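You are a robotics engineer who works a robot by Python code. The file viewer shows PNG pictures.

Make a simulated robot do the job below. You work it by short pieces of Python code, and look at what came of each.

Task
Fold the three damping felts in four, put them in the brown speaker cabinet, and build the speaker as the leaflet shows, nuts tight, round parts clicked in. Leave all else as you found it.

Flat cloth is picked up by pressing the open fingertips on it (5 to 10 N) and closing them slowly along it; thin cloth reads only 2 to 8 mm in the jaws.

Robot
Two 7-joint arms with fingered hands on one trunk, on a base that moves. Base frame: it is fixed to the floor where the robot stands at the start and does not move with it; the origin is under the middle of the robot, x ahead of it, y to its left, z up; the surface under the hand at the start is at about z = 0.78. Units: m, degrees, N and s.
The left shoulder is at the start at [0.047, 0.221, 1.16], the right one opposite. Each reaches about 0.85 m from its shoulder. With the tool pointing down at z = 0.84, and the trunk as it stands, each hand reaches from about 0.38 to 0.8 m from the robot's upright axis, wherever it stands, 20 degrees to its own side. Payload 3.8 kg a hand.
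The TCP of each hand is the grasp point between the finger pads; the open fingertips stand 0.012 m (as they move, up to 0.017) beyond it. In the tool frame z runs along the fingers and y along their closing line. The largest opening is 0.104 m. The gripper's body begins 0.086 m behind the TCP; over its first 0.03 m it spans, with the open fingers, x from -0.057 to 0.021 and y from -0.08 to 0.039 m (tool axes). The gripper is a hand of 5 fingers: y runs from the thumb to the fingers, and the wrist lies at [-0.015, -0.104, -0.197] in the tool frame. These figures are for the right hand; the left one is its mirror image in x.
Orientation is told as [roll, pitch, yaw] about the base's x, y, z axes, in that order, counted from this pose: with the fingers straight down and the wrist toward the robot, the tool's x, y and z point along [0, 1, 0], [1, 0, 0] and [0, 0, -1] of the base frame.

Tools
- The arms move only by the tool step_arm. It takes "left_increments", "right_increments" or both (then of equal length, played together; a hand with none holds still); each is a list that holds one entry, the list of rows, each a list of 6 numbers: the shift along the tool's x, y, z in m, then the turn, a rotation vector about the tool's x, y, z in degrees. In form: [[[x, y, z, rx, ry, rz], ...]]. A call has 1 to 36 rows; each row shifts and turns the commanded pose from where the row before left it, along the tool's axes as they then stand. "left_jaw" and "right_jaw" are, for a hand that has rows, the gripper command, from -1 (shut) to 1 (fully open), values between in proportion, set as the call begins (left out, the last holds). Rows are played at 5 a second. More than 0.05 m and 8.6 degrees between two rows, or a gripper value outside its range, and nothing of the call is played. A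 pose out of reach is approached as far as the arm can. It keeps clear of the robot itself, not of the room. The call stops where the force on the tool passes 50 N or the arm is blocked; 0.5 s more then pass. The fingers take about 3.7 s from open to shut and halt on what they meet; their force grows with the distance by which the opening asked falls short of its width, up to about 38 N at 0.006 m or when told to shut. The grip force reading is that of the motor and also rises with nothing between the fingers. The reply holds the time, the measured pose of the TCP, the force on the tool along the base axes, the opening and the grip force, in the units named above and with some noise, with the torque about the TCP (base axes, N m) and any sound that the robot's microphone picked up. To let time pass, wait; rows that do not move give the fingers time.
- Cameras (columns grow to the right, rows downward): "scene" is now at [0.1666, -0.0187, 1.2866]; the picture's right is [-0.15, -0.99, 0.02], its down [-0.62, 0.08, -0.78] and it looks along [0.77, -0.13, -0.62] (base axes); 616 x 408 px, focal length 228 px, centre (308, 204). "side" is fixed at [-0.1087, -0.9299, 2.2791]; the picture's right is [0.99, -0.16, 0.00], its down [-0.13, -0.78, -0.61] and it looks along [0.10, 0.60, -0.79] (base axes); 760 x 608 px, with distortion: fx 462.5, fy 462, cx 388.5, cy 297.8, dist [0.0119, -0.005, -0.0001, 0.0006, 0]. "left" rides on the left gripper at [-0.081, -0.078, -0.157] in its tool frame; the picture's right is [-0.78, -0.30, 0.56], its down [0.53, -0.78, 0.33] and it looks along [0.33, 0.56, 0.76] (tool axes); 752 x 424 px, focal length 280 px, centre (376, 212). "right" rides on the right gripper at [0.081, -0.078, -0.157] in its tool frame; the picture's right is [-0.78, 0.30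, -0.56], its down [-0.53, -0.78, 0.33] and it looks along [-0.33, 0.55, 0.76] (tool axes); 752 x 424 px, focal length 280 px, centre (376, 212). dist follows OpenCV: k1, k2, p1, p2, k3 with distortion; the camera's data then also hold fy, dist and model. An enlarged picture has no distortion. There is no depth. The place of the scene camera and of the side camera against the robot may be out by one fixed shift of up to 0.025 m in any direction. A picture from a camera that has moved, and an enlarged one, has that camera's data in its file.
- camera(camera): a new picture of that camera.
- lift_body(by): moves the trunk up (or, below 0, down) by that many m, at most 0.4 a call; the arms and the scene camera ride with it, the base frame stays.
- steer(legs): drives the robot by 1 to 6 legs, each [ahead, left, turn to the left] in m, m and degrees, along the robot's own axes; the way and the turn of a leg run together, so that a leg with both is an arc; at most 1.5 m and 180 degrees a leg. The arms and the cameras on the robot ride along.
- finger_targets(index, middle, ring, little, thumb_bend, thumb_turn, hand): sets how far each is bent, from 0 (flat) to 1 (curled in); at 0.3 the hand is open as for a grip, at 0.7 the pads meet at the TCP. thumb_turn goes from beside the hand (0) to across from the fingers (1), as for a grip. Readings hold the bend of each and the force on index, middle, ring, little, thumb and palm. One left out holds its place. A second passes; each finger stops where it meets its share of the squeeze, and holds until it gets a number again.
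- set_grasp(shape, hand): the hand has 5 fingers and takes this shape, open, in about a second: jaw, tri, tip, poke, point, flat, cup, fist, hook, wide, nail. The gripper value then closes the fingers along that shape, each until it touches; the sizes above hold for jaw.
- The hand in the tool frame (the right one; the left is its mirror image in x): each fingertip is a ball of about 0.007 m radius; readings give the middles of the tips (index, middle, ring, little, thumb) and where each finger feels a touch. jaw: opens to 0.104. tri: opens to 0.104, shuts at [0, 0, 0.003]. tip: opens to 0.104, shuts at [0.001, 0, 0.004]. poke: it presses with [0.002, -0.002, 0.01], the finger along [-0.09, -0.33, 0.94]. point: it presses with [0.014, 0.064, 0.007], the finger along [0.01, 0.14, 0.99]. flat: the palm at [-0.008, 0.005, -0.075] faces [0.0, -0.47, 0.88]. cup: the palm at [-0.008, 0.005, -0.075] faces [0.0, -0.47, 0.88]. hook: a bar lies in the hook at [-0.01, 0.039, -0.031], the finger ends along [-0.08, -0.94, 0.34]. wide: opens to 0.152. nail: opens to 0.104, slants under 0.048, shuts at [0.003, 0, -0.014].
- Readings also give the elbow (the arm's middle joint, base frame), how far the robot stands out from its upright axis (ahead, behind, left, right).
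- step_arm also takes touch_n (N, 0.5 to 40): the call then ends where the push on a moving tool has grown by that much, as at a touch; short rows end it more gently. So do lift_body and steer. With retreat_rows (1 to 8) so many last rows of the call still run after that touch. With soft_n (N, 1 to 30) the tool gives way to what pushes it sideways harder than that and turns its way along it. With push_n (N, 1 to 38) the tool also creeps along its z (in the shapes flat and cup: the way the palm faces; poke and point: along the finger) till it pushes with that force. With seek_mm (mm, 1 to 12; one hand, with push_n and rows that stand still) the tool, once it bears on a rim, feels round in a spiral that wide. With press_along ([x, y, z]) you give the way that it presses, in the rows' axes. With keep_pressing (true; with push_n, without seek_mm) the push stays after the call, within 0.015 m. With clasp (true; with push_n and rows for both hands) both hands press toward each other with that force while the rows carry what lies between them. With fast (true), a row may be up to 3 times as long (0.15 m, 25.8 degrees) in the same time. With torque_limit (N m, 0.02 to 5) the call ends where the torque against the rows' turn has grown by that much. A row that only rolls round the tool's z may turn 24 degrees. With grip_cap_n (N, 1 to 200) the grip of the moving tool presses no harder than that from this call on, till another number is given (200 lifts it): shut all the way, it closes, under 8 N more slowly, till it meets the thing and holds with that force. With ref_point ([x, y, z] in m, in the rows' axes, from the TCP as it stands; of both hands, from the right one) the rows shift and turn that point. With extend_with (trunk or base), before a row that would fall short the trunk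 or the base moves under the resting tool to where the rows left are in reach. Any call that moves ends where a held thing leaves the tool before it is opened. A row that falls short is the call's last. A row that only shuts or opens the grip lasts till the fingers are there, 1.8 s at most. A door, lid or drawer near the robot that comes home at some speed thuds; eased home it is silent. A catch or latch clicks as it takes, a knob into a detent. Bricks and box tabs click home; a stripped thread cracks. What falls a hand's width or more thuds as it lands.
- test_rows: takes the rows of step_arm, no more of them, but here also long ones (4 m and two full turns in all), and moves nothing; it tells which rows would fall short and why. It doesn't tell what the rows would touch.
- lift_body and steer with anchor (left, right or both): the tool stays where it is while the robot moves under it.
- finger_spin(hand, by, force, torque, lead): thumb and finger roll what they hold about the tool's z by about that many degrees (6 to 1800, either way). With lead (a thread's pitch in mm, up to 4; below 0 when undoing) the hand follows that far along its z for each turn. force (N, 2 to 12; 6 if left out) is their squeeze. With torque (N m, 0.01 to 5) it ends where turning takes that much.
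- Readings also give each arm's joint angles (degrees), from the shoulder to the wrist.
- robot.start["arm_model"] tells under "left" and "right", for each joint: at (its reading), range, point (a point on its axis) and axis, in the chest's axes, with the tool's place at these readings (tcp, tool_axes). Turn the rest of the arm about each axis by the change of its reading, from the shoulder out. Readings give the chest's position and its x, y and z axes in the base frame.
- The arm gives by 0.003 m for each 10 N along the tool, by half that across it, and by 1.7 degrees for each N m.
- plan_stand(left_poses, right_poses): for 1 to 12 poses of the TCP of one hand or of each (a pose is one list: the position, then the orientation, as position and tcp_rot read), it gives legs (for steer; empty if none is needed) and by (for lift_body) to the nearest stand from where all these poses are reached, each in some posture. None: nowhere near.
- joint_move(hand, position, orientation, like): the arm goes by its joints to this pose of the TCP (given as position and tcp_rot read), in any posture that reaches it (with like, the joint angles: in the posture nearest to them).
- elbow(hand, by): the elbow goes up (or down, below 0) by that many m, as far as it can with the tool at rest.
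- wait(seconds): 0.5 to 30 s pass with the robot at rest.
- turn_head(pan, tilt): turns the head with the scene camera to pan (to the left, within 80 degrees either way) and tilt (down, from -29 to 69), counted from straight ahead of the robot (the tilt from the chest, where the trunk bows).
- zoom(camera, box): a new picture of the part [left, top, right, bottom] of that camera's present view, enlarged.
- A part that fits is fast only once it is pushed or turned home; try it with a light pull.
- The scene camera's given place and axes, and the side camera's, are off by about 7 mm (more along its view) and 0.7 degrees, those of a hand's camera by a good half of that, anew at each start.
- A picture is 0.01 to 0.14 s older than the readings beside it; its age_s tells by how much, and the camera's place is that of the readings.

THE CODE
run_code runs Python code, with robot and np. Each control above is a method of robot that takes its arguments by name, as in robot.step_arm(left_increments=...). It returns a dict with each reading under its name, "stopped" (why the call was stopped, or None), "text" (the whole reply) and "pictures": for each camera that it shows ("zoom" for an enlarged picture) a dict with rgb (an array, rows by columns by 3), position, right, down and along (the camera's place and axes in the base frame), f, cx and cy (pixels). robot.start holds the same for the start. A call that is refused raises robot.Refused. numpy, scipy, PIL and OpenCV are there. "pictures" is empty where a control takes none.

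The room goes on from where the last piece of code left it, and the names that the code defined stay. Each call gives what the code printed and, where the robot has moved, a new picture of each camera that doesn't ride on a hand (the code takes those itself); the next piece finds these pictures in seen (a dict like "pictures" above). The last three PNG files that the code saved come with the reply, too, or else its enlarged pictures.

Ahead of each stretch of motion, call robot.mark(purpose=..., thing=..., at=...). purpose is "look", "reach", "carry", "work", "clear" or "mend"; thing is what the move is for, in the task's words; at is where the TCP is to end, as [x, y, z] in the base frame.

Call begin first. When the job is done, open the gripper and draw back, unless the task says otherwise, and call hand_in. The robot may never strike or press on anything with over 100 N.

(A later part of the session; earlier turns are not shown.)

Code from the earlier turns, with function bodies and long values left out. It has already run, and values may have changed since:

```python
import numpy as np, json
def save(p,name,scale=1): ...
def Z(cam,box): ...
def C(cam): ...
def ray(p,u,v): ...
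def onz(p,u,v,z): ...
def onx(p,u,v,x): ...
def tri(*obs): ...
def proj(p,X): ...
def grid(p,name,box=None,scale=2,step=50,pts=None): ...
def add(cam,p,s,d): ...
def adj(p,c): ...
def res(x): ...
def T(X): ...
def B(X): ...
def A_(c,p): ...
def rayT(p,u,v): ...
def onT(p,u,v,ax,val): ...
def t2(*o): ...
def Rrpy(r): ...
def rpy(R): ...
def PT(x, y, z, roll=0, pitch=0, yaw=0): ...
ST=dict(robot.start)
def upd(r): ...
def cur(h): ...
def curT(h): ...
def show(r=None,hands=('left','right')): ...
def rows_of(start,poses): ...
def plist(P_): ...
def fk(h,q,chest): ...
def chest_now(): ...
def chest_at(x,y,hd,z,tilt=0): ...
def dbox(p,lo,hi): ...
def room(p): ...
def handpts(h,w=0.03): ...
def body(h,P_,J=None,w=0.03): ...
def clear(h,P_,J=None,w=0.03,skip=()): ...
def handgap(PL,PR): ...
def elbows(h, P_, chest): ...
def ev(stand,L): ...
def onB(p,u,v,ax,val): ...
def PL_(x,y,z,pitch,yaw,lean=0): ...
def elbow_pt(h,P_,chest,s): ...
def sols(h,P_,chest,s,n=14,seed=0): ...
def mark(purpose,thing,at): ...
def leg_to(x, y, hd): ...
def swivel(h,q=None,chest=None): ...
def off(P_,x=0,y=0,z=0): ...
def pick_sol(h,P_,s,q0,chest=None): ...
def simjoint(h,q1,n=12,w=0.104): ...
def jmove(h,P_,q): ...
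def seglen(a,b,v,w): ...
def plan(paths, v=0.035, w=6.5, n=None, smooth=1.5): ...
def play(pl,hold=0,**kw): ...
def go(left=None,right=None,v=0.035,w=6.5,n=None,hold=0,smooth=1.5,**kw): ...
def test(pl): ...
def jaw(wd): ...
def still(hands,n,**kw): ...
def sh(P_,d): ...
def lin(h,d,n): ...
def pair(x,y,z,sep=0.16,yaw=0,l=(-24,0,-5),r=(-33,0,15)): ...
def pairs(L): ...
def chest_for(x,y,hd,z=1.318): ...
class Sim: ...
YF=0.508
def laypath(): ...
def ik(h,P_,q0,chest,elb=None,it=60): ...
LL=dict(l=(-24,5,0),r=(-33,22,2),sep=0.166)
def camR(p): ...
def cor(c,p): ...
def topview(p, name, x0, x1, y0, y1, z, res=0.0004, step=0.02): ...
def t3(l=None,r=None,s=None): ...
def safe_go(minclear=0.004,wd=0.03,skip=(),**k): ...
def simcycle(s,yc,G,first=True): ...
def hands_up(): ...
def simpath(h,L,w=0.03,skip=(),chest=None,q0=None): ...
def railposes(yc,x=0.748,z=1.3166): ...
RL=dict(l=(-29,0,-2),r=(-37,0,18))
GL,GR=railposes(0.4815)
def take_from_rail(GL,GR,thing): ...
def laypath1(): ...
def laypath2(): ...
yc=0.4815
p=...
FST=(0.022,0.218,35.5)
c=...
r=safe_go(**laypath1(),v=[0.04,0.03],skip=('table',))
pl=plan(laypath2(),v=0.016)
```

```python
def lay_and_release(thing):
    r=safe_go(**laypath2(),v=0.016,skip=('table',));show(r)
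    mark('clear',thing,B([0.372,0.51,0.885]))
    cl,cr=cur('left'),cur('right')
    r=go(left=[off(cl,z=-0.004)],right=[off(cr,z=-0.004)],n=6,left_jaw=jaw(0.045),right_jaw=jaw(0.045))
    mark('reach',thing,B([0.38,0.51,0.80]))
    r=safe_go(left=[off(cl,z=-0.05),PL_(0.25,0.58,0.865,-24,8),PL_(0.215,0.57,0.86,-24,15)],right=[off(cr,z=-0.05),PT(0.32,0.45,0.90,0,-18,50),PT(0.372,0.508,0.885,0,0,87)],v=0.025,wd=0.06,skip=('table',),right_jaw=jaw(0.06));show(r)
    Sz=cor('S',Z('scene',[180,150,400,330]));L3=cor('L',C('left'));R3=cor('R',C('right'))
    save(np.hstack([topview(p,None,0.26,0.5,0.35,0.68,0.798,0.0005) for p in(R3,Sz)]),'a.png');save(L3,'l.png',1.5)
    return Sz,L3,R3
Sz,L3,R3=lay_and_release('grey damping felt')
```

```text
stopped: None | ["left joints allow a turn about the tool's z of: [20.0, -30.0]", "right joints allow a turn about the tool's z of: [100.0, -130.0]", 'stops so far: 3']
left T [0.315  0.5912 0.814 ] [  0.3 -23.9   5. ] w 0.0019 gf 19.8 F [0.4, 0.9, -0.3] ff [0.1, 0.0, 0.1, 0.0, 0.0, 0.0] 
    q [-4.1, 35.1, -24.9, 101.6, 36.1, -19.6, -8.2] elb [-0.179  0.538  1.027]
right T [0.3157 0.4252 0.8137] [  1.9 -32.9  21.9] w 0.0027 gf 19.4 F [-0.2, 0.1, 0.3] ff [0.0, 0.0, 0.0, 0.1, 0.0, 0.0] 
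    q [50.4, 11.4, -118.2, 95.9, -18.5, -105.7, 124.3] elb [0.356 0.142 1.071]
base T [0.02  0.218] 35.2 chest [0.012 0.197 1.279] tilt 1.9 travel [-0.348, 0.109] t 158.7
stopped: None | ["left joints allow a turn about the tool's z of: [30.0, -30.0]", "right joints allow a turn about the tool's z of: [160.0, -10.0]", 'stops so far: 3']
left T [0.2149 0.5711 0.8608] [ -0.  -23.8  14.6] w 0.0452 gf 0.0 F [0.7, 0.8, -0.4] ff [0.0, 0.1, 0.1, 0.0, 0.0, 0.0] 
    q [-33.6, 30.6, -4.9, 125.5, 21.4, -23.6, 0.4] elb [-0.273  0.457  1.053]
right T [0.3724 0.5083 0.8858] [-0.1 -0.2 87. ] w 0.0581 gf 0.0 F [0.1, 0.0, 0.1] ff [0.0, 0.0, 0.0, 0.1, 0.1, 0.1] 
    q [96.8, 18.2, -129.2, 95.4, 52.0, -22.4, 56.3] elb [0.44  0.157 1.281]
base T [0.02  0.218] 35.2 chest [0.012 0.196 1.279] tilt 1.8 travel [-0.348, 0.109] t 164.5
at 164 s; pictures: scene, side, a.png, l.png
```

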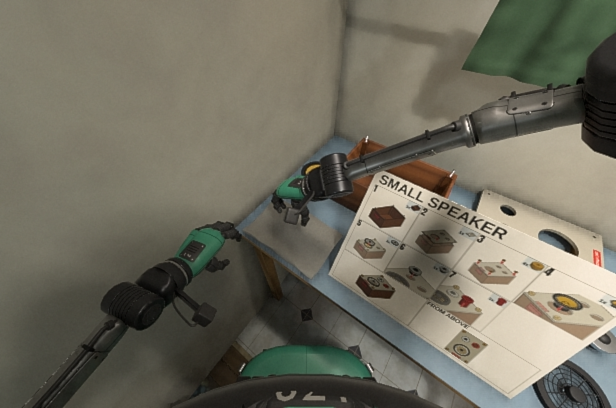

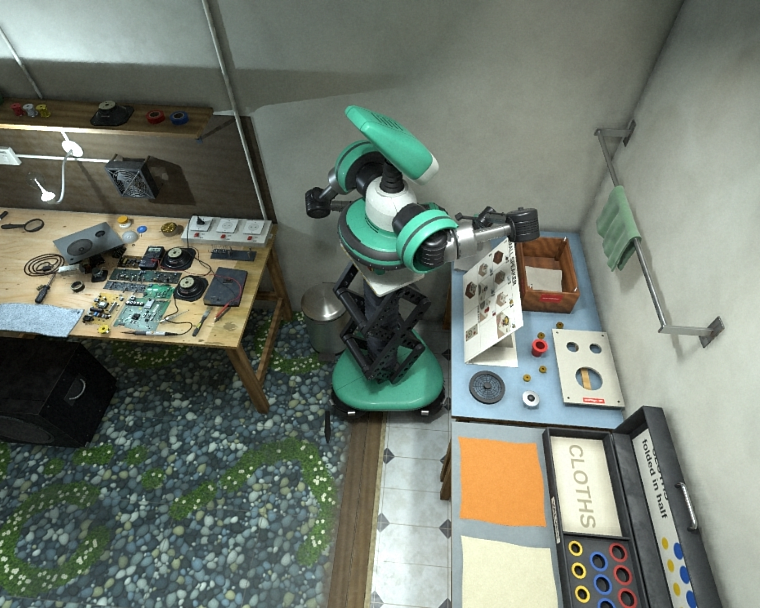

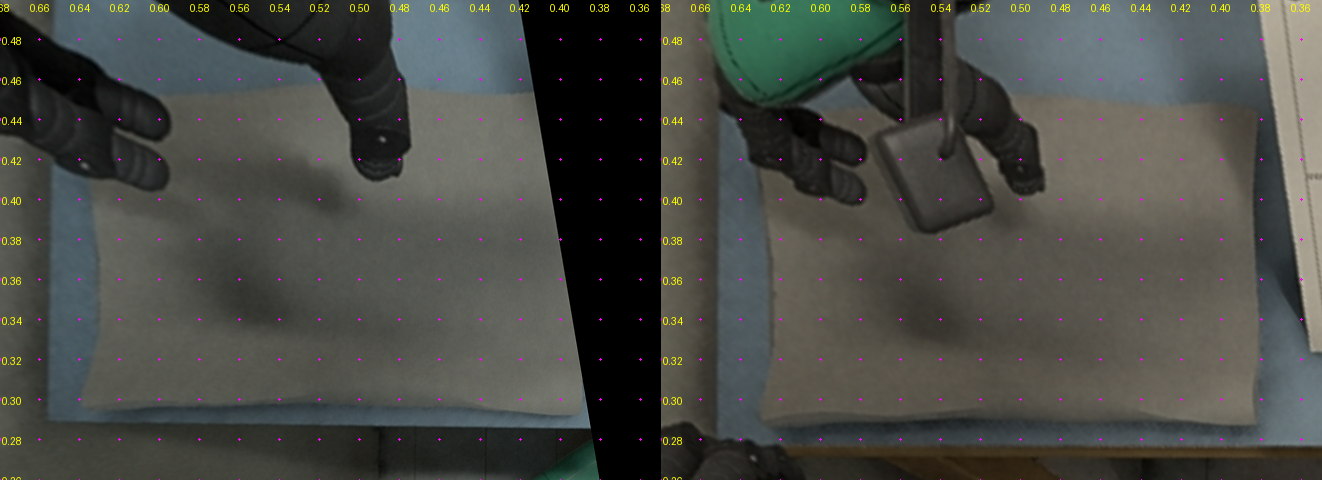

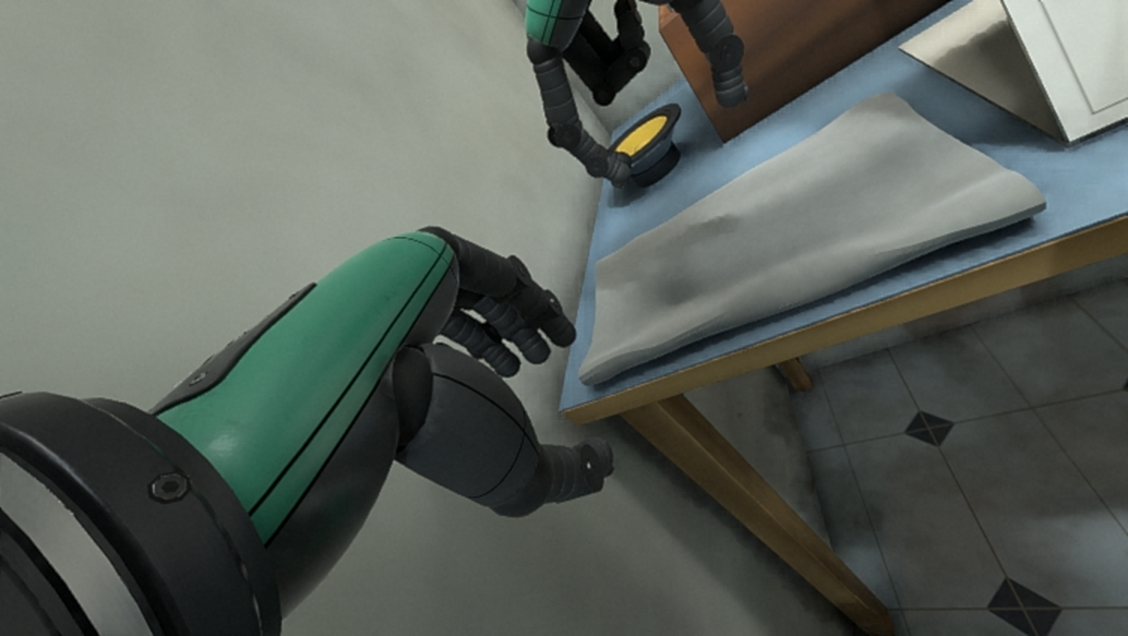

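```python
def centre_pinch(x,y,yaw,thing):
    pl=plan({'right':[PT(x,y,0.84,0,0,yaw),PT(x,y,0.798,0,0,yaw)]},v=[0.025,0.012]);s=simpath('right',pl['right'],w=0.06,skip=('table',));print(s);assert s['worst'][0]>0.005
    r=go(right=[PT(x,y,0.84,0,0,yaw),PT(x,y,0.803,0,0,yaw)],v=[0.025,0.012])
    mark('work',thing,B([x,y,0.80]))
    r=still(['right'],5,push_n=8.5);show(r,['right'])
    r=still(['right'],8,push_n=8.5,right_jaw=-1,grip_cap_n=20);show(r,['right']);print(ST['right_fingertips'])
    save(Z('left',[330,0,752,260]),'l.png',1.3)
    mark('carry',thing,B([0.643,0.41,0.84]))
    r=go(right=[PT(x,y,0.83,0,0,yaw),PT(x+0.005,y,0.94,0,0,yaw)],v=[0.01,0.02]);show(r,['right'])
centre_pinch(0.381,0.509,88,'grey damping felt')
Lh=cor('L',Z('left',[330,0,752,260]));Rh=cor('R',C('right'));Sh=cor('S',Z('scene',[220,150,380,300]))
save(Rh,'r.png',1.5);save(Sh,'a.png',1.5)
```

```text
{'worst': (0.012, 'leaf', 18), 'row': 6, 'n': 7, 'err': 0.0001, 'q': array([  80.,   17., -124.,   82.,   47.,  -20.,   48.]), 'sw': (110.6, 0.507, 0.152)}
stopped: None | ["right joints allow a turn about the tool's z of: [130.0, -10.0]", 'stops so far: 3']
right T [0.38   0.5094 0.7988] [ 0.1 -0.3 88. ] w 0.0619 gf 0.0 F [-0.5, -1.7, 9.3] ff [0.0, 0.1, 0.0, 0.1, 0.0, 0.1] 
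    q [82.9, 14.8, -128.7, 81.0, 45.7, -16.8, 53.8] elb [0.427 0.168 1.212]
base T [0.02  0.218] 35.2 chest [0.011 0.196 1.279] tilt 1.8 travel [-0.348, 0.109] t 167.6
stopped: None | ["right joints allow a turn about the tool's z of: [130.0, -10.0]", 'stops so far: 3']
right T [0.3811 0.5083 0.7973] [ 0.   0.2 88. ] w 0.0015 gf 20.5 F [0.4, -2.0, 8.4] ff [0.0, 0.0, 0.0, 0.0, 0.0, 0.0] 
    q [83.2, 14.4, -129.3, 80.8, 46.7, -16.7, 53.5] elb [0.427 0.17  1.214]
base T [0.02  0.218] 35.2 chest [0.011 0.196 1.279] tilt 1.8 travel [-0.348, 0.109] t 172.2
[[0.0066, -0.0037, 0.0023], [-0.0092, -0.0051, 0.0014], [-0.0248, -0.0039, -0.0661], [-0.0369, -0.0047, -0.0706], [0.001, -0.0233, 0.0035]]
stopped: None | ["right joints allow a turn about the tool's z of: [180.0, 0.0]", 'stops so far: 3']
right T [0.3847 0.5093 0.9361] [ 0.  -0.1 88.1] w 0.0011 gf 20.3 F [0.1, 0.0, -0.2] ff [0.1, 0.0, 0.0, 0.0, 0.0, 0.1] 
    q [100.5, 22.9, -124.2, 98.4, 67.1, -25.9, 40.2] elb [0.447 0.135 1.301]
base T [0.02  0.218] 35.2 chest [0.012 0.196 1.279] tilt 1.9 travel [-0.347, 0.109] t 174.9
at 175 s; pictures: scene, side, l.png, r.png, a.png
```

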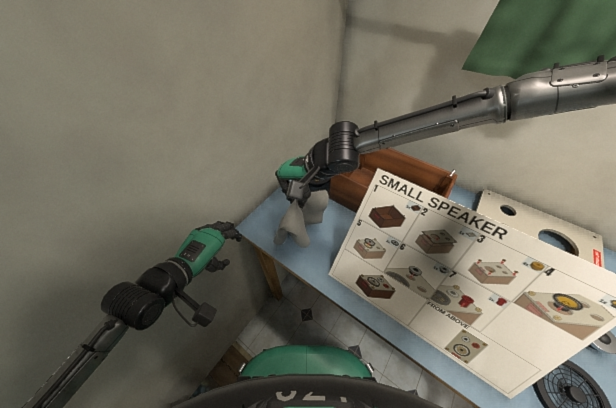

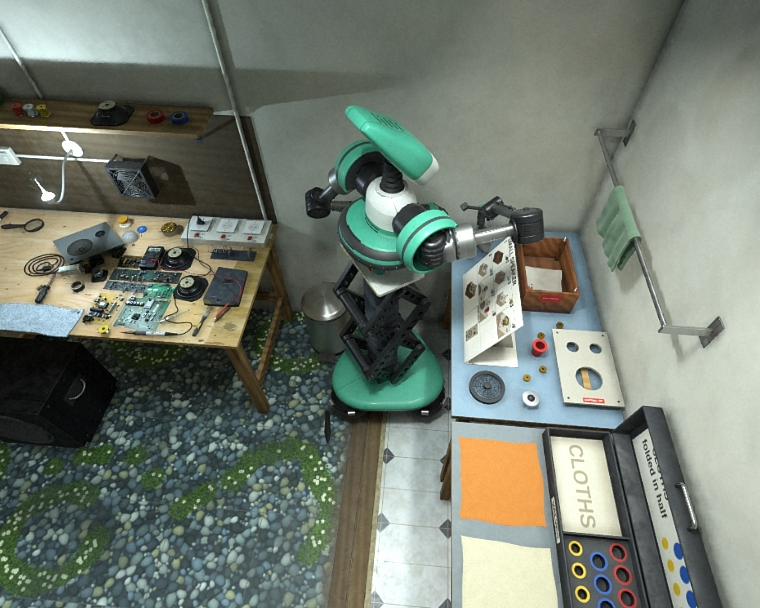

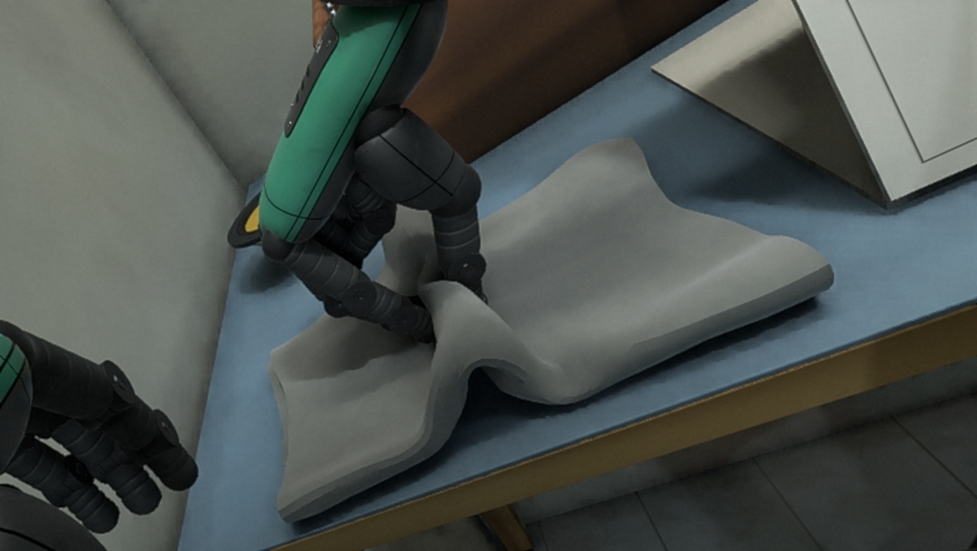

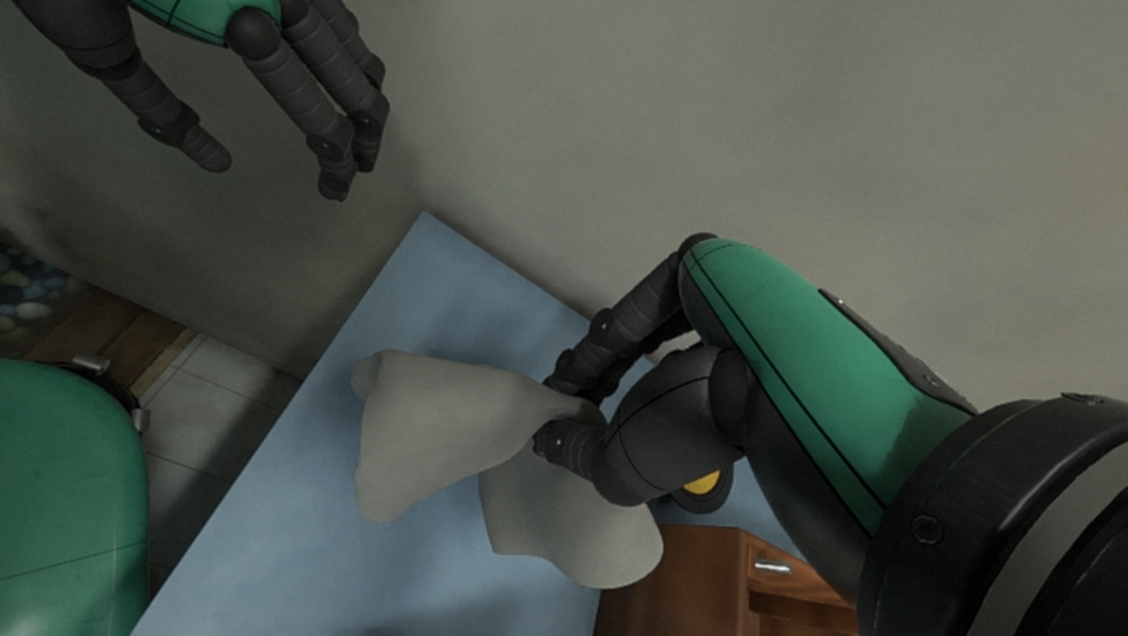

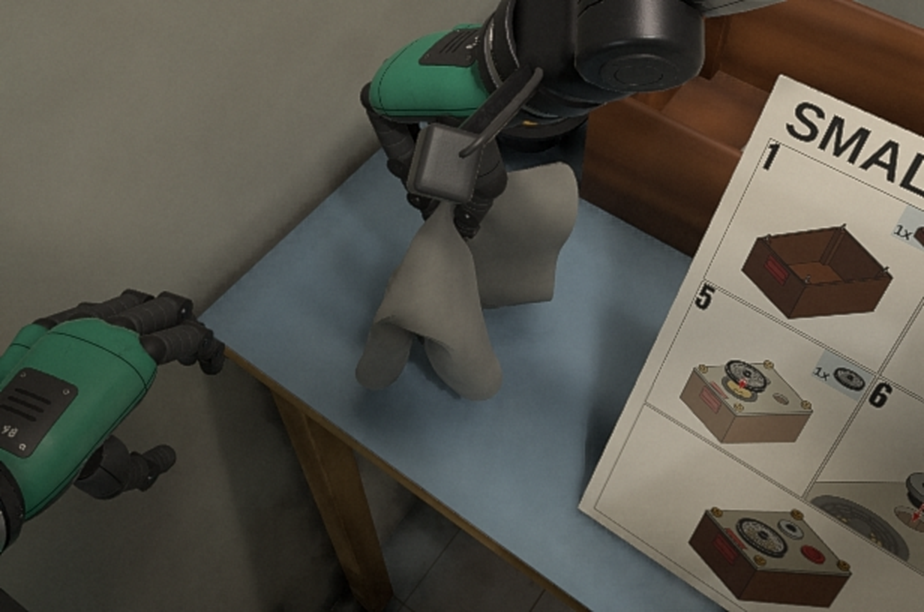

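```python
XC=0.648
way1=[PT(0.44,0.50,1.06,0,0,88),PT(0.60,0.41,1.085,0,0,88),PT(XC,0.25,1.075,0,0,90),PT(XC,0.165,1.04,0,8,90),PT(XC,0.16,0.985,0,15,90)]
way2=[PT(XC,0.25,0.975,0,22,90),PT(XC,0.29,0.935,0,22,90)]
way3=[PT(XC,0.33,0.885,0,20,90),PT(XC,0.352,0.84,0,12,90)]
with Sim() as s: s.go('a',{'right':way1});s.go('b',{'right':way2},v=0.015);s.go('c',{'right':way3},v=0.012)
r=safe_go(right=way1+way2,v=[0.035]*3+[0.03,0.02,0.016,0.014]);show(r,['right'])
save(Z('side',[505,225,600,330]),'a.png',1.3);save(C('right'),'r.png',1.5)
```

```text
a r (0.032, 'rail', 18) row 14 / 20 err 0.0002 [ 84  72 -92  85 104 -65 -47] (94.5, 0.497, 0.121)
   b r (0.038, 'cab', 9) row 11 / 12 err 0.0 [ 76  46 -85  67  91 -68 -36] (88.0, 0.55, 0.013)
   c r (0.022, 'cab', 10) row 7 / 12 err 0.0002 [ 64  33 -77  48  93 -55 -48] (81.4, 0.59, 0.068)
stopped: None | ["right joints allow a turn about the tool's z of: [160.0, -30.0]", 'stops so far: 3']
right T [0.6487 0.2901 0.9342] [ 0.  21.9 89.8] w 0.0011 gf 19.7 F [0.0, -0.2, -0.1] ff [0.0, 0.0, 0.1, 0.1, 0.0, 0.0] 
    q [93.3, 42.9, -114.9, 65.4, 111.1, -56.8, -38.7] elb [0.461 0.036 1.269]
base T [0.02  0.218] 35.2 chest [0.012 0.196 1.279] tilt 1.8 travel [-0.347, 0.109] t 183.5
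at 184 s; pictures: scene, side, a.png, r.png
```

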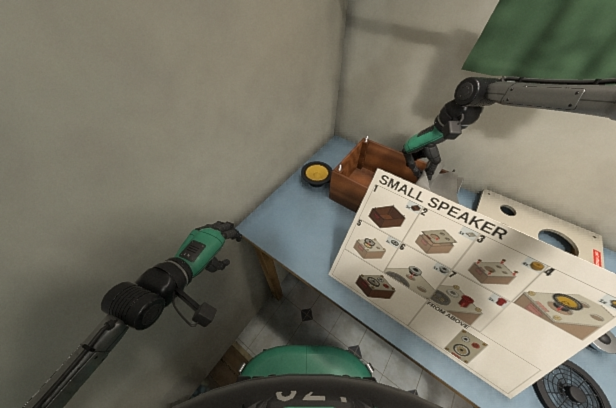

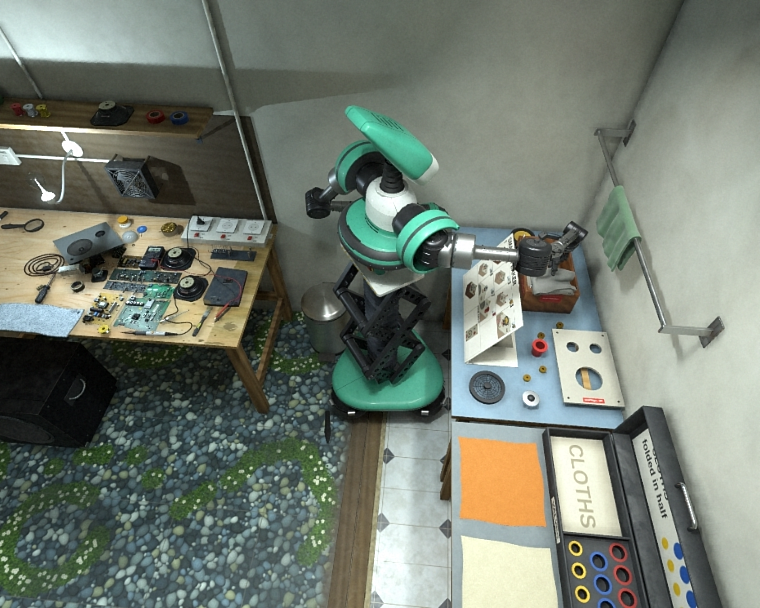

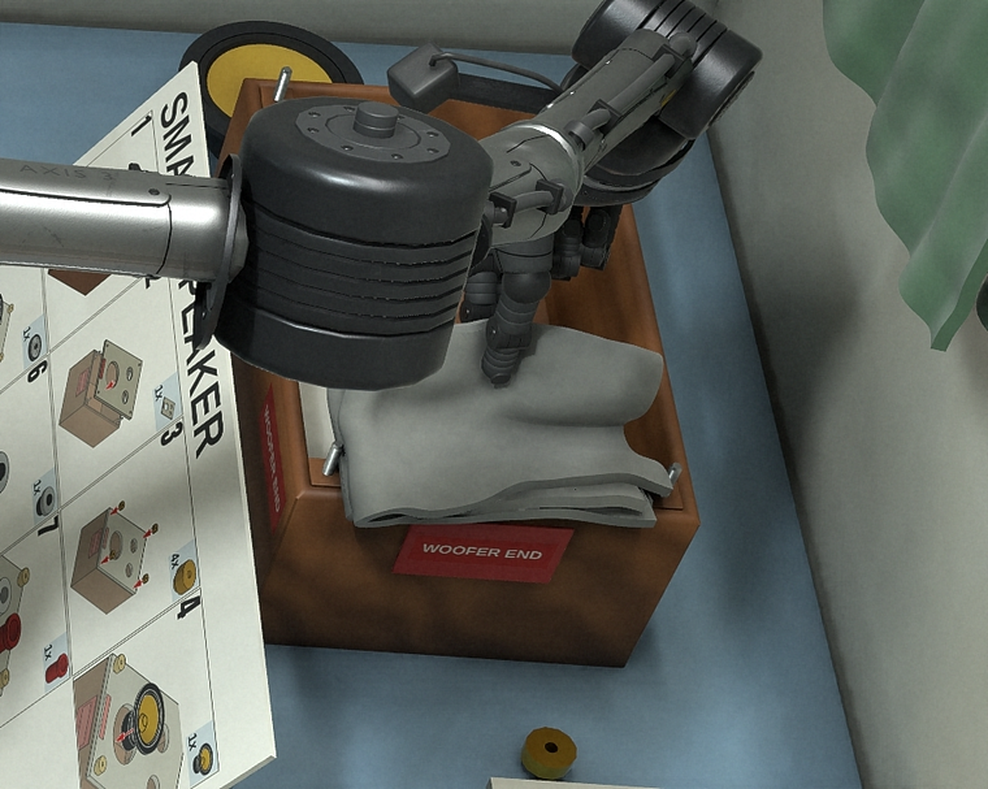

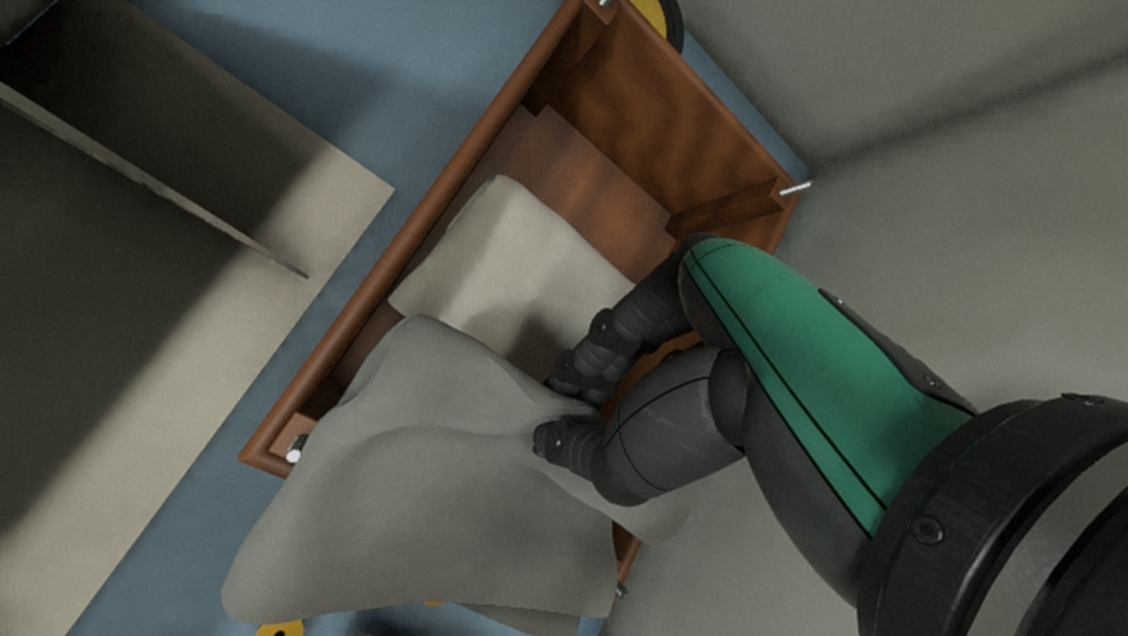

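```python
way3=[PT(XC,0.318,0.895,0,22,90),PT(XC,0.338,0.86,0,20,90),PT(XC,0.352,0.836,0,14,90)]
r=safe_go(right=way3,v=0.011);show(r,['right'])
save(Z('side',[505,225,600,330]),'a.png',1.3);save(C('right'),'r.png',1.5)
```

```text
stopped: None | ["right joints allow a turn about the tool's z of: [20.0, -10.0]", 'stops so far: 3']
right T [0.6479 0.3515 0.8366] [ 0.1 14.2 90.2] w 0.0008 gf 20.0 F [0.4, 0.1, 1.2] ff [0.1, 0.0, 0.0, 0.1, 0.1, 0.1] 
    q [76.6, 29.1, -107.6, 43.1, 119.0, -47.5, -52.3] elb [0.445 0.101 1.197]
base T [0.02  0.218] 35.2 chest [0.012 0.196 1.28 ] tilt 1.8 travel [-0.347, 0.109] t 186.8
at 187 s; pictures: scene, side, a.png, r.png
```

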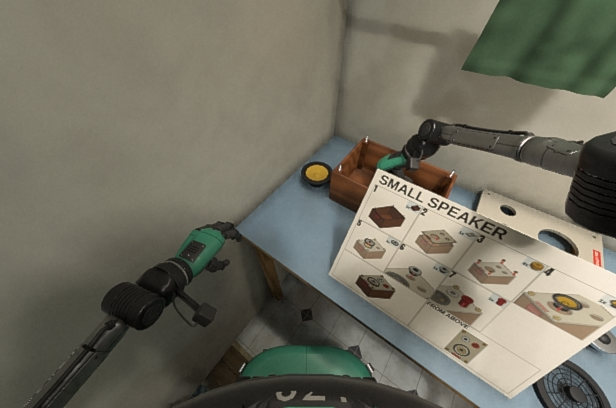

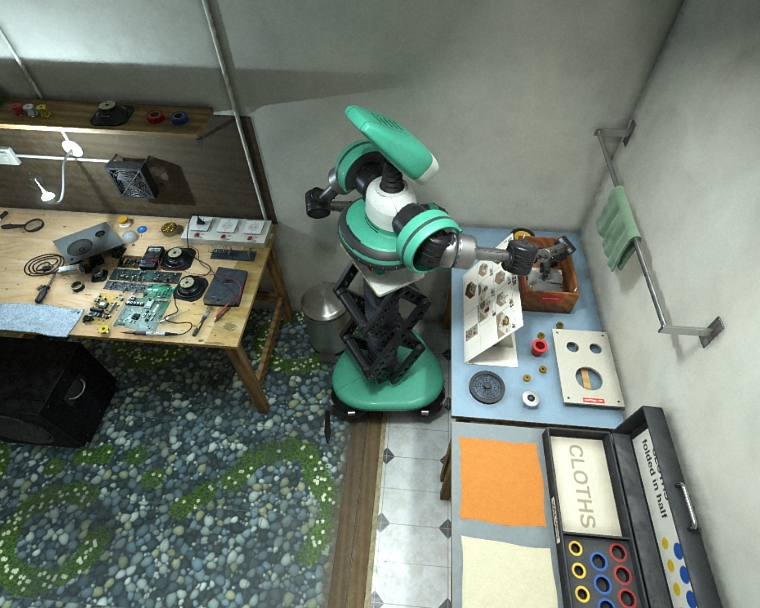

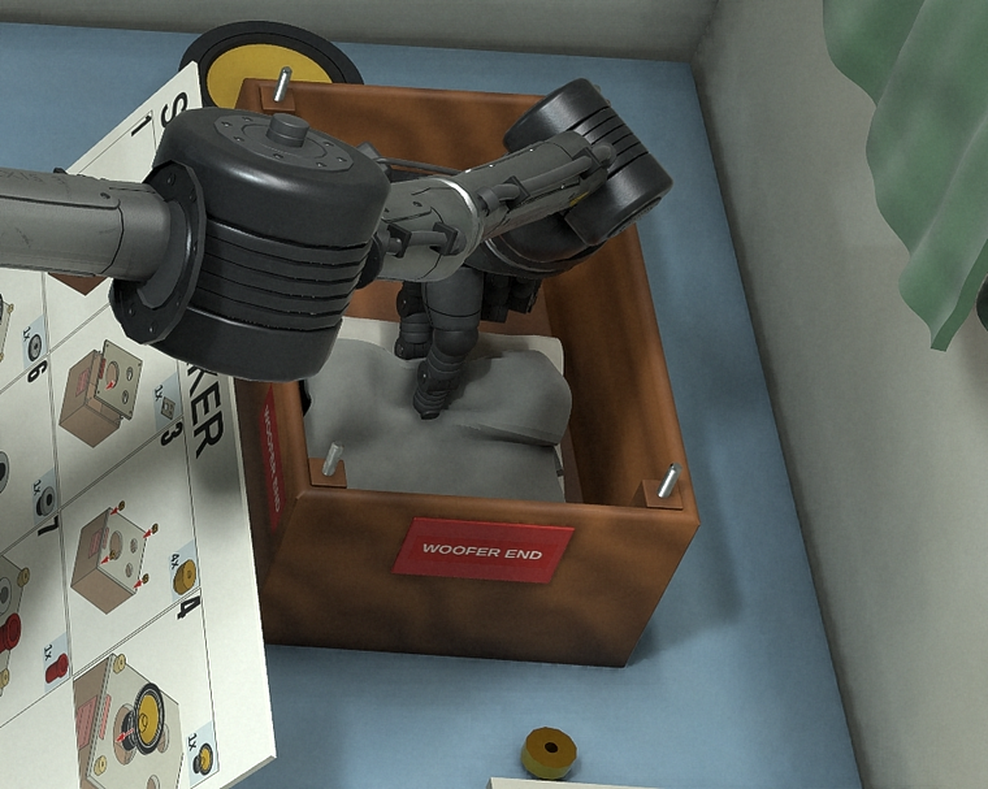

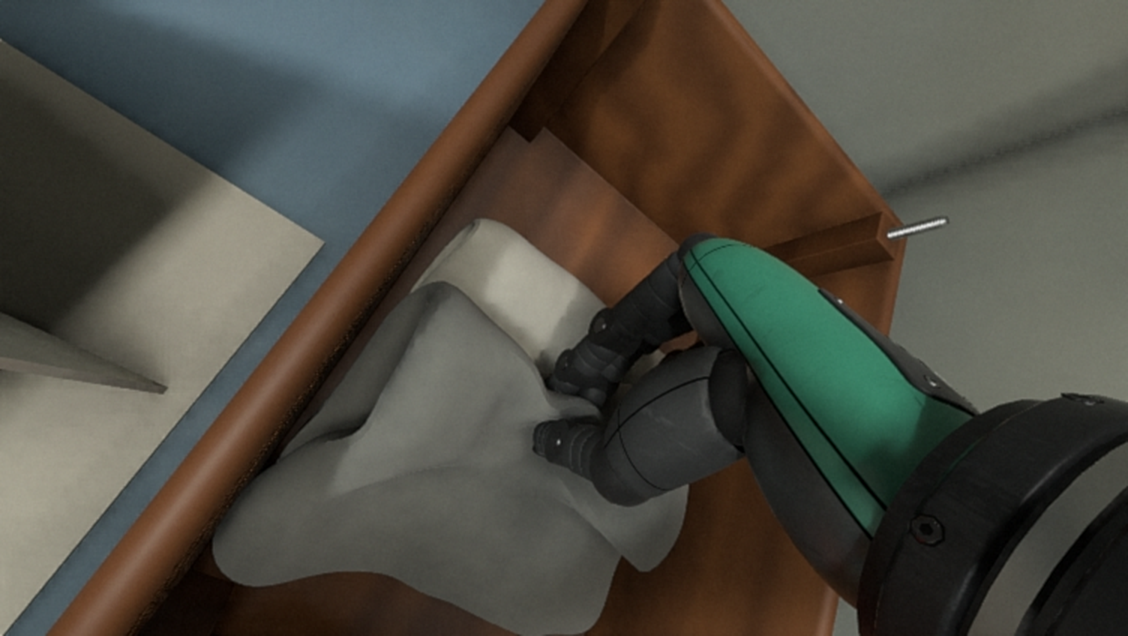

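```python
r=safe_go(right=[PT(XC+0.003,0.368,0.84,0,12,90)],v=0.008)
mark('clear','grey damping felt',B([0.638,0.32,1.0]))
r=go(right=[PT(XC+0.003,0.37,0.844,0,11,90)],n=5,right_jaw=jaw(0.04))
r=safe_go(right=[PT(XC,0.378,0.885,0,7,90),PT(0.638,0.32,1.0,0,0,85)],v=[0.015,0.03],wd=0.04);show(r,['right'])
Rk=cor('R',C('right'));topview(Rk,'b.png',0.53,0.76,0.18,0.5,0.82);save(Rk,'r.png',1.5)
```

```text
stopped: None | ["right joints allow a turn about the tool's z of: [190.0, -60.0]", 'stops so far: 3']
right T [0.638  0.3191 1.0002] [-0.2  0.  84.8] w 0.0407 gf 0.1 F [0.1, 0.0, -0.1] ff [0.0, 0.0, 0.0, 0.0, 0.0, 0.0] 
    q [95.3, 57.5, -107.7, 81.9, 115.7, -43.8, -37.5] elb [ 0.449 -0.036  1.277]
base T [0.02  0.218] 35.2 chest [0.012 0.197 1.279] tilt 1.9 travel [-0.347, 0.109] t 191.7
at 192 s; pictures: scene, side, b.png, r.png
```

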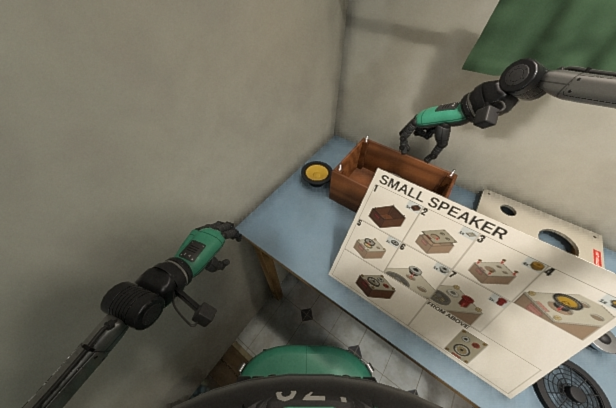

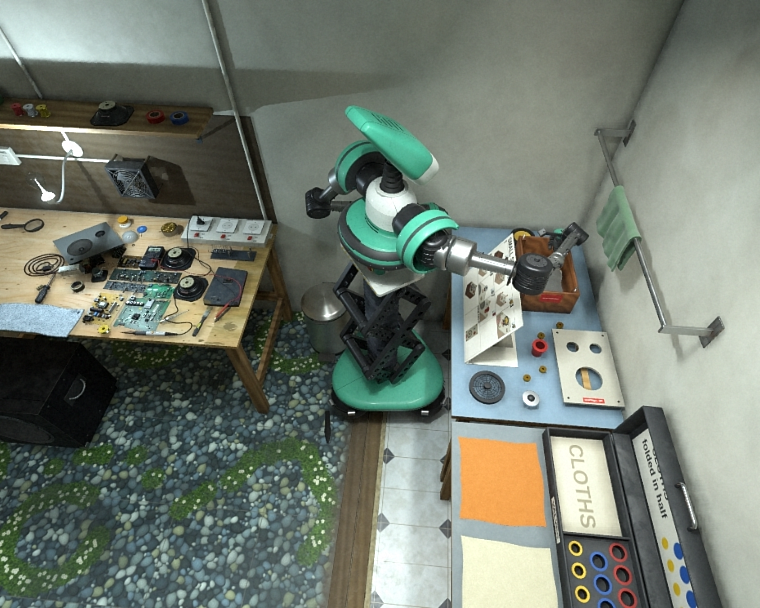

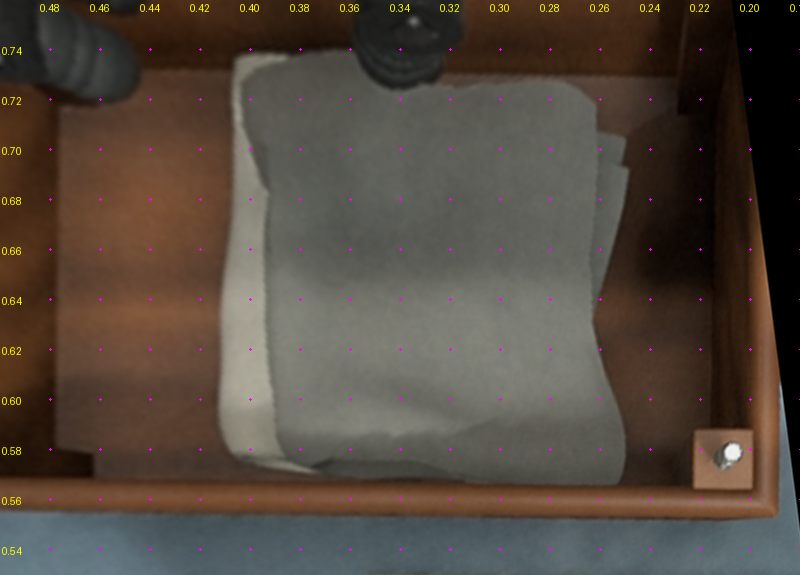

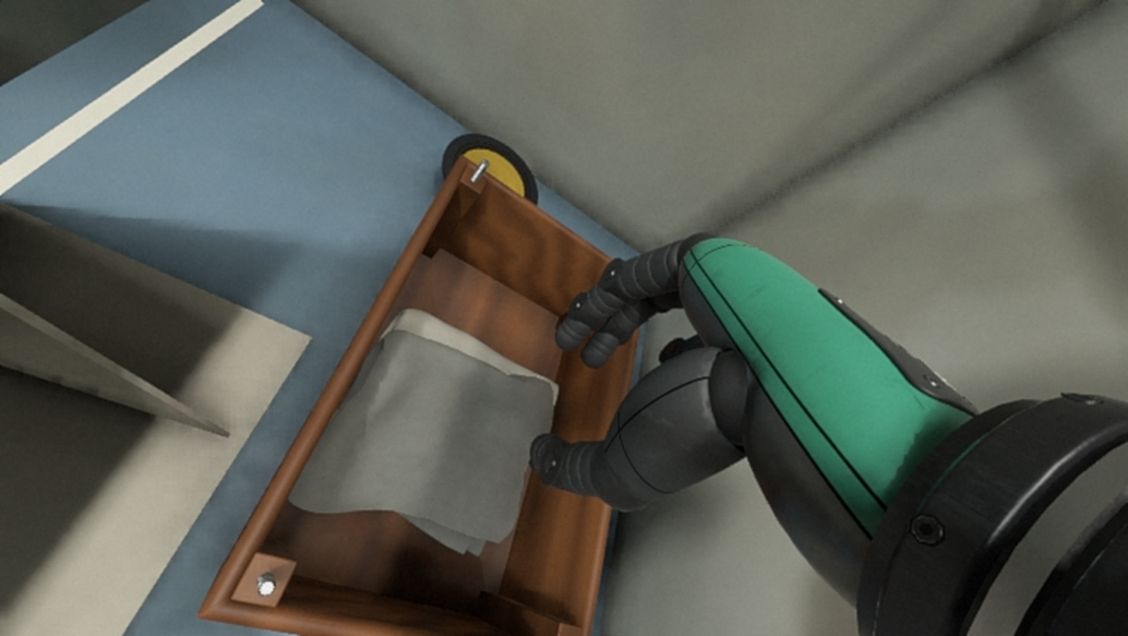

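```python
G2=(0.03,0.21,4)
GL,GR=railposes(0.192)
with Sim() as s:
    s.go('up_old',{'left':[PL_(0.26,0.57,0.98,-24,20),PL_(0.38,0.56,1.2,-28,25),PL_(0.4276,0.5677,1.3087,-28,24)]},v=0.045)
with Sim() as s:
    s.go('up',{'left':[PL_(0.27,0.55,0.95,-24,20),PL_(0.345,0.53,1.115,-27,28)],'right':[PT(0.61,0.31,1.10,0,-12,68),PL_(0.56,0.33,1.22,-30,42,12)]},w=0.052,v=0.04)
    s.stand(0.025,0.215,20);s.stand(*G2)
    s.go('app',{'left':[sh(off(GL,z=-0.11),[-0.08,0.01,-0.04]),off(GL,z=-0.06)],'right':[sh(off(GR,z=-0.11),[-0.06,0,-0.03]),off(GR,z=-0.06)]},w=0.052,v=0.04)
```

```text
up_old l (0.016, 'wallL', 20) row 12 / 13 err 0.0103 [  60   10  -25  116   16 -100   25] (29.1, 0.381, 0.586)
   up l (0.035, 'wallL', 9) row 0 / 10 err 0.0079 [ 12  10 -26 141 -10 -85  21] (13.5, 0.265, 0.477)
   up r (0.091, 'rail', 18) row 0 / 10 err 0.0 [108  83 -96 131  52 -42  61] (88.1, 0.314, -0.055)
      gap 0.177
stand 0.025 0.215 20 [([0.41, 0.44, 1.11, -0.25, -27.24, 13.57], (0.11, 'wallL', 20)), ([0.57, 0.19, 1.21, 11.05, -29.25, 27.44], (0.133, 'rail', 9))]
stand 0.03 0.21 4 [([0.47, 0.32, 1.11, -0.25, -27.24, -2.43], (0.077, 'leaf', 12)), ([0.54, 0.04, 1.21, 11.05, -29.25, 11.44], (0.162, 'leaf', 12))]
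   app l (0.071, 'rail', 12) row 11 / 12 err 0.0 [ 84  -4 -27  65   9 -78  25] (28.0, 0.556, 0.475)
   app r (0.065, 'rail', 9) row 11 / 12 err 0.0001 [107  48 -82  89  53 -46  60] (84.4, 0.483, -0.191)
      gap 0.03
at 192 s; pictures: none, as the robot has not moved
```

```python
mark('reach','green damping felt',GL[0])
r=safe_go(left=[PL_(0.29,0.555,0.93,-24,20),PL_(0.395,0.535,1.115,-27,28)],right=[PT(0.61,0.31,1.10,0,-12,68),PL_(0.56,0.33,1.22,-30,42,12)],wd=0.052,v=0.04,minclear=0.02,left_jaw=jaw(0.052),right_jaw=jaw(0.052));show(r)
with Sim() as s:
    cs=[]
    for st in[(0.022,0.216,28),(0.025,0.215,20),(0.028,0.212,12),G2]:
        s.stand(*st,v=False);cs+=[clear(h,cur(h),fk(h,ST[h+'_joint angles'],chest_now())[2],0.052) for h in('left','right')]
print(cs);assert min(c[0] for c in cs)>0.02
r=upd(robot.steer(legs=[leg_to(*G2)]));show(r,[]);assert not r['stopped']
r=safe_go(left=[sh(off(GL,z=-0.11),[-0.07,0.01,-0.04]),off(GL,z=-0.06)],right=[sh(off(GR,z=-0.11),[-0.06,0,-0.03]),off(GR,z=-0.06)],wd=0.052,v=0.04,minclear=0.02);show(r)
railpts=[B([0.7472,y,1.3166]) for y in(0.03,0.05,0.076,0.112,0.272,0.308,0.335)]
grid(C('left'),'l.png',scale=1.3,step=0,pts=railpts);grid(C('right'),'r.png',scale=1.3,step=0,pts=railpts)
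```

```text
stopped: None | ["left joints allow a turn about the tool's z of: [240.0, -60.0]", "right joints allow a turn about the tool's z of: [130.0, -20.0]", 'stops so far: 3']
left T [0.3941 0.5352 1.1152] [ -0.  -26.9  28.3] w 0.0505 gf 0.0 F [0.8, 1.0, -0.3] ff [0.0, 0.1, 0.0, 0.0, 0.0, 0.0] 
    q [23.9, 14.4, -32.2, 129.8, -6.0, -83.8, 30.7] elb [-0.015  0.531  1.02 ]
right T [0.561  0.3302 1.2196] [ 12.3 -30.   42.1] w 0.0502 gf 0.1 F [0.2, 0.2, 0.1] ff [0.0, 0.0, 0.1, 0.0, 0.0, 0.1] 
    q [116.2, 82.2, -104.6, 129.5, 52.5, -40.3, 61.7] elb [ 0.386 -0.147  1.297]
base T [0.02  0.218] 35.2 chest [0.012 0.196 1.279] tilt 1.8 travel [-0.347, 0.109] t 195.1
[(0.069, 'wallL', 20), (0.117, 'rail', 9), (0.074, 'wallL', 20), (0.116, 'rail', 9), (0.06, 'leaf', 12), (0.125, 'rail', 9), (0.053, 'leaf', 12), (0.147, 'rail', 9)]
stopped: None | ['stops so far: 3']
base T [0.037 0.208] 2.9 chest [0.008 0.209 1.278] tilt 1.7 travel [-0.348, 0.109] t 197.3
stopped: None | ["left joints allow a turn about the tool's z of: [70.0, -60.0]", "right joints allow a turn about the tool's z of: [110.0, -20.0]", 'stops so far: 3']
left T [0.7206 0.2719 1.3687] [ -1.7 -29.   -0.3] w 0.0505 gf 0.0 F [1.3, 0.5, -0.1] ff [0.0, 0.1, 0.0, 0.0, 0.1, 0.0] 
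    q [89.0, 5.2, -40.8, 64.1, 21.6, -75.8, 32.8] elb [0.335 0.452 1.284]
right T [0.7145 0.091  1.3618] [ 18.2 -36.9   0.1] w 0.0502 gf 0.0 F [0.4, 0.2, 0.1] ff [0.0, 0.1, 0.1, 0.0, 0.0, 0.0] 
    q [116.7, 45.6, -97.0, 86.6, 57.9, -39.3, 64.5] elb [ 0.279 -0.189  1.367]
base T [0.037 0.207] 2.9 chest [0.009 0.208 1.278] tilt 1.7 travel [-0.348, 0.109] t 200.6
at 201 s; pictures: scene, side, l.png, r.png
```

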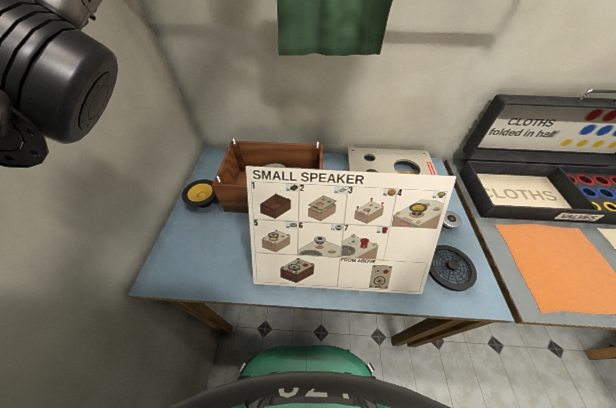

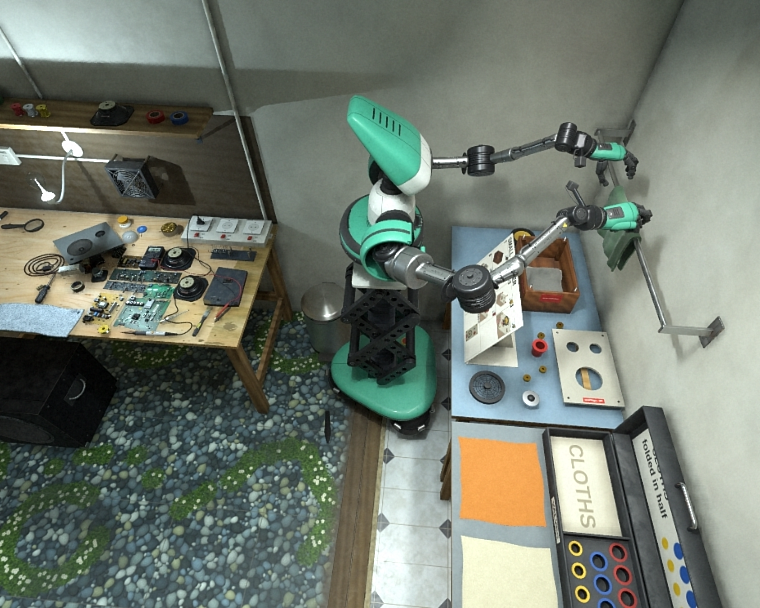

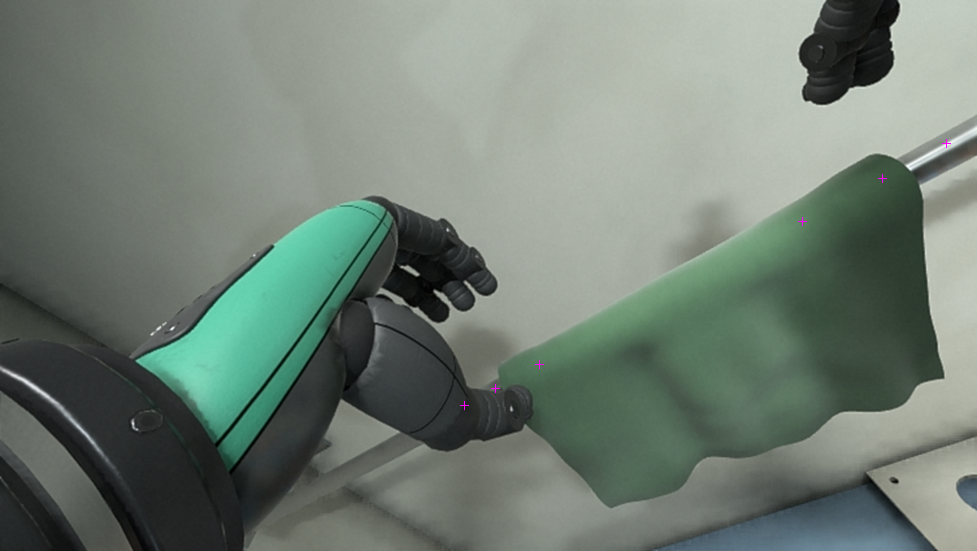

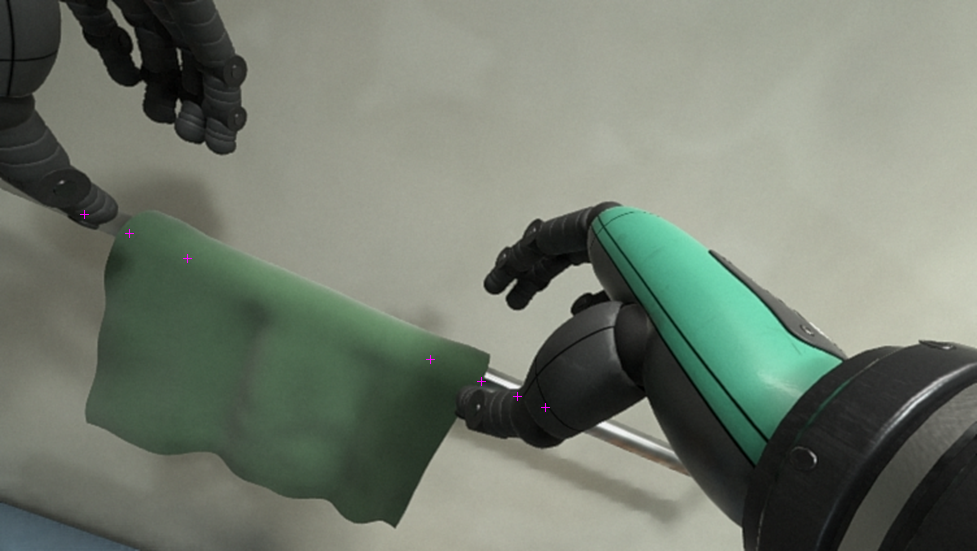

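```python
GL,GR=railposes(0.190)
take_from_rail(GL,GR,'green damping felt')
```

```text
stopped: None | ["left joints allow a turn about the tool's z of: [60.0, -50.0]", "right joints allow a turn about the tool's z of: [100.0, -20.0]", 'stops so far: 3']
left T [0.7495 0.2696 1.3164] [ -2.1 -29.1  -0.1] w 0.0103 gf 7.4 F [3.7, -1.4, 3.9] ff [0.1, 0.1, 0.0, 0.0, 0.1, 0.0] 
    q [84.8, 4.4, -42.3, 60.4, 19.2, -68.5, 34.0] elb [0.335 0.448 1.261]
right T [0.7508 0.1108 1.3151] [ 18.2 -37.   -0.4] w 0.0125 gf 8.2 F [2.8, 0.2, 2.4] ff [0.1, 0.1, 0.0, 0.1, 0.0, 0.1] 
    q [111.8, 39.6, -99.4, 79.9, 50.6, -34.6, 70.8] elb [ 0.303 -0.163  1.354]
base T [0.037 0.207] 2.9 chest [0.009 0.208 1.277] tilt 1.7 travel [-0.348, 0.109] t 206.0
stopped: None | ["left joints allow a turn about the tool's z of: [60.0, -50.0]", "right joints allow a turn about the tool's z of: [100.0, -20.0]", 'stops so far: 3']
left T [0.7389 0.2693 1.3325] [ -2.2 -28.9   0.2] w 0.0087 gf 8.6 F [1.7, 0.5, -0.8] ff [0.0, 0.0, 0.1, 0.0, 0.0, 0.1] 
    q [85.8, 4.6, -41.6, 62.2, 19.6, -71.5, 34.0] elb [0.335 0.449 1.267]
right T [0.74   0.1107 1.3329] [ 18.2 -36.9  -0.4] w 0.0103 gf 8.2 F [0.4, 0.1, -0.3] ff [0.1, 0.0, 0.0, 0.1, 0.0, 0.0] 
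    q [113.5, 40.5, -98.4, 81.7, 52.8, -36.7, 69.2] elb [ 0.298 -0.167  1.36 ]
base T [0.037 0.207] 2.9 chest [0.009 0.208 1.277] tilt 1.7 travel [-0.348, 0.109] t 209.3
at 209 s; pictures: scene, side, a.png
```

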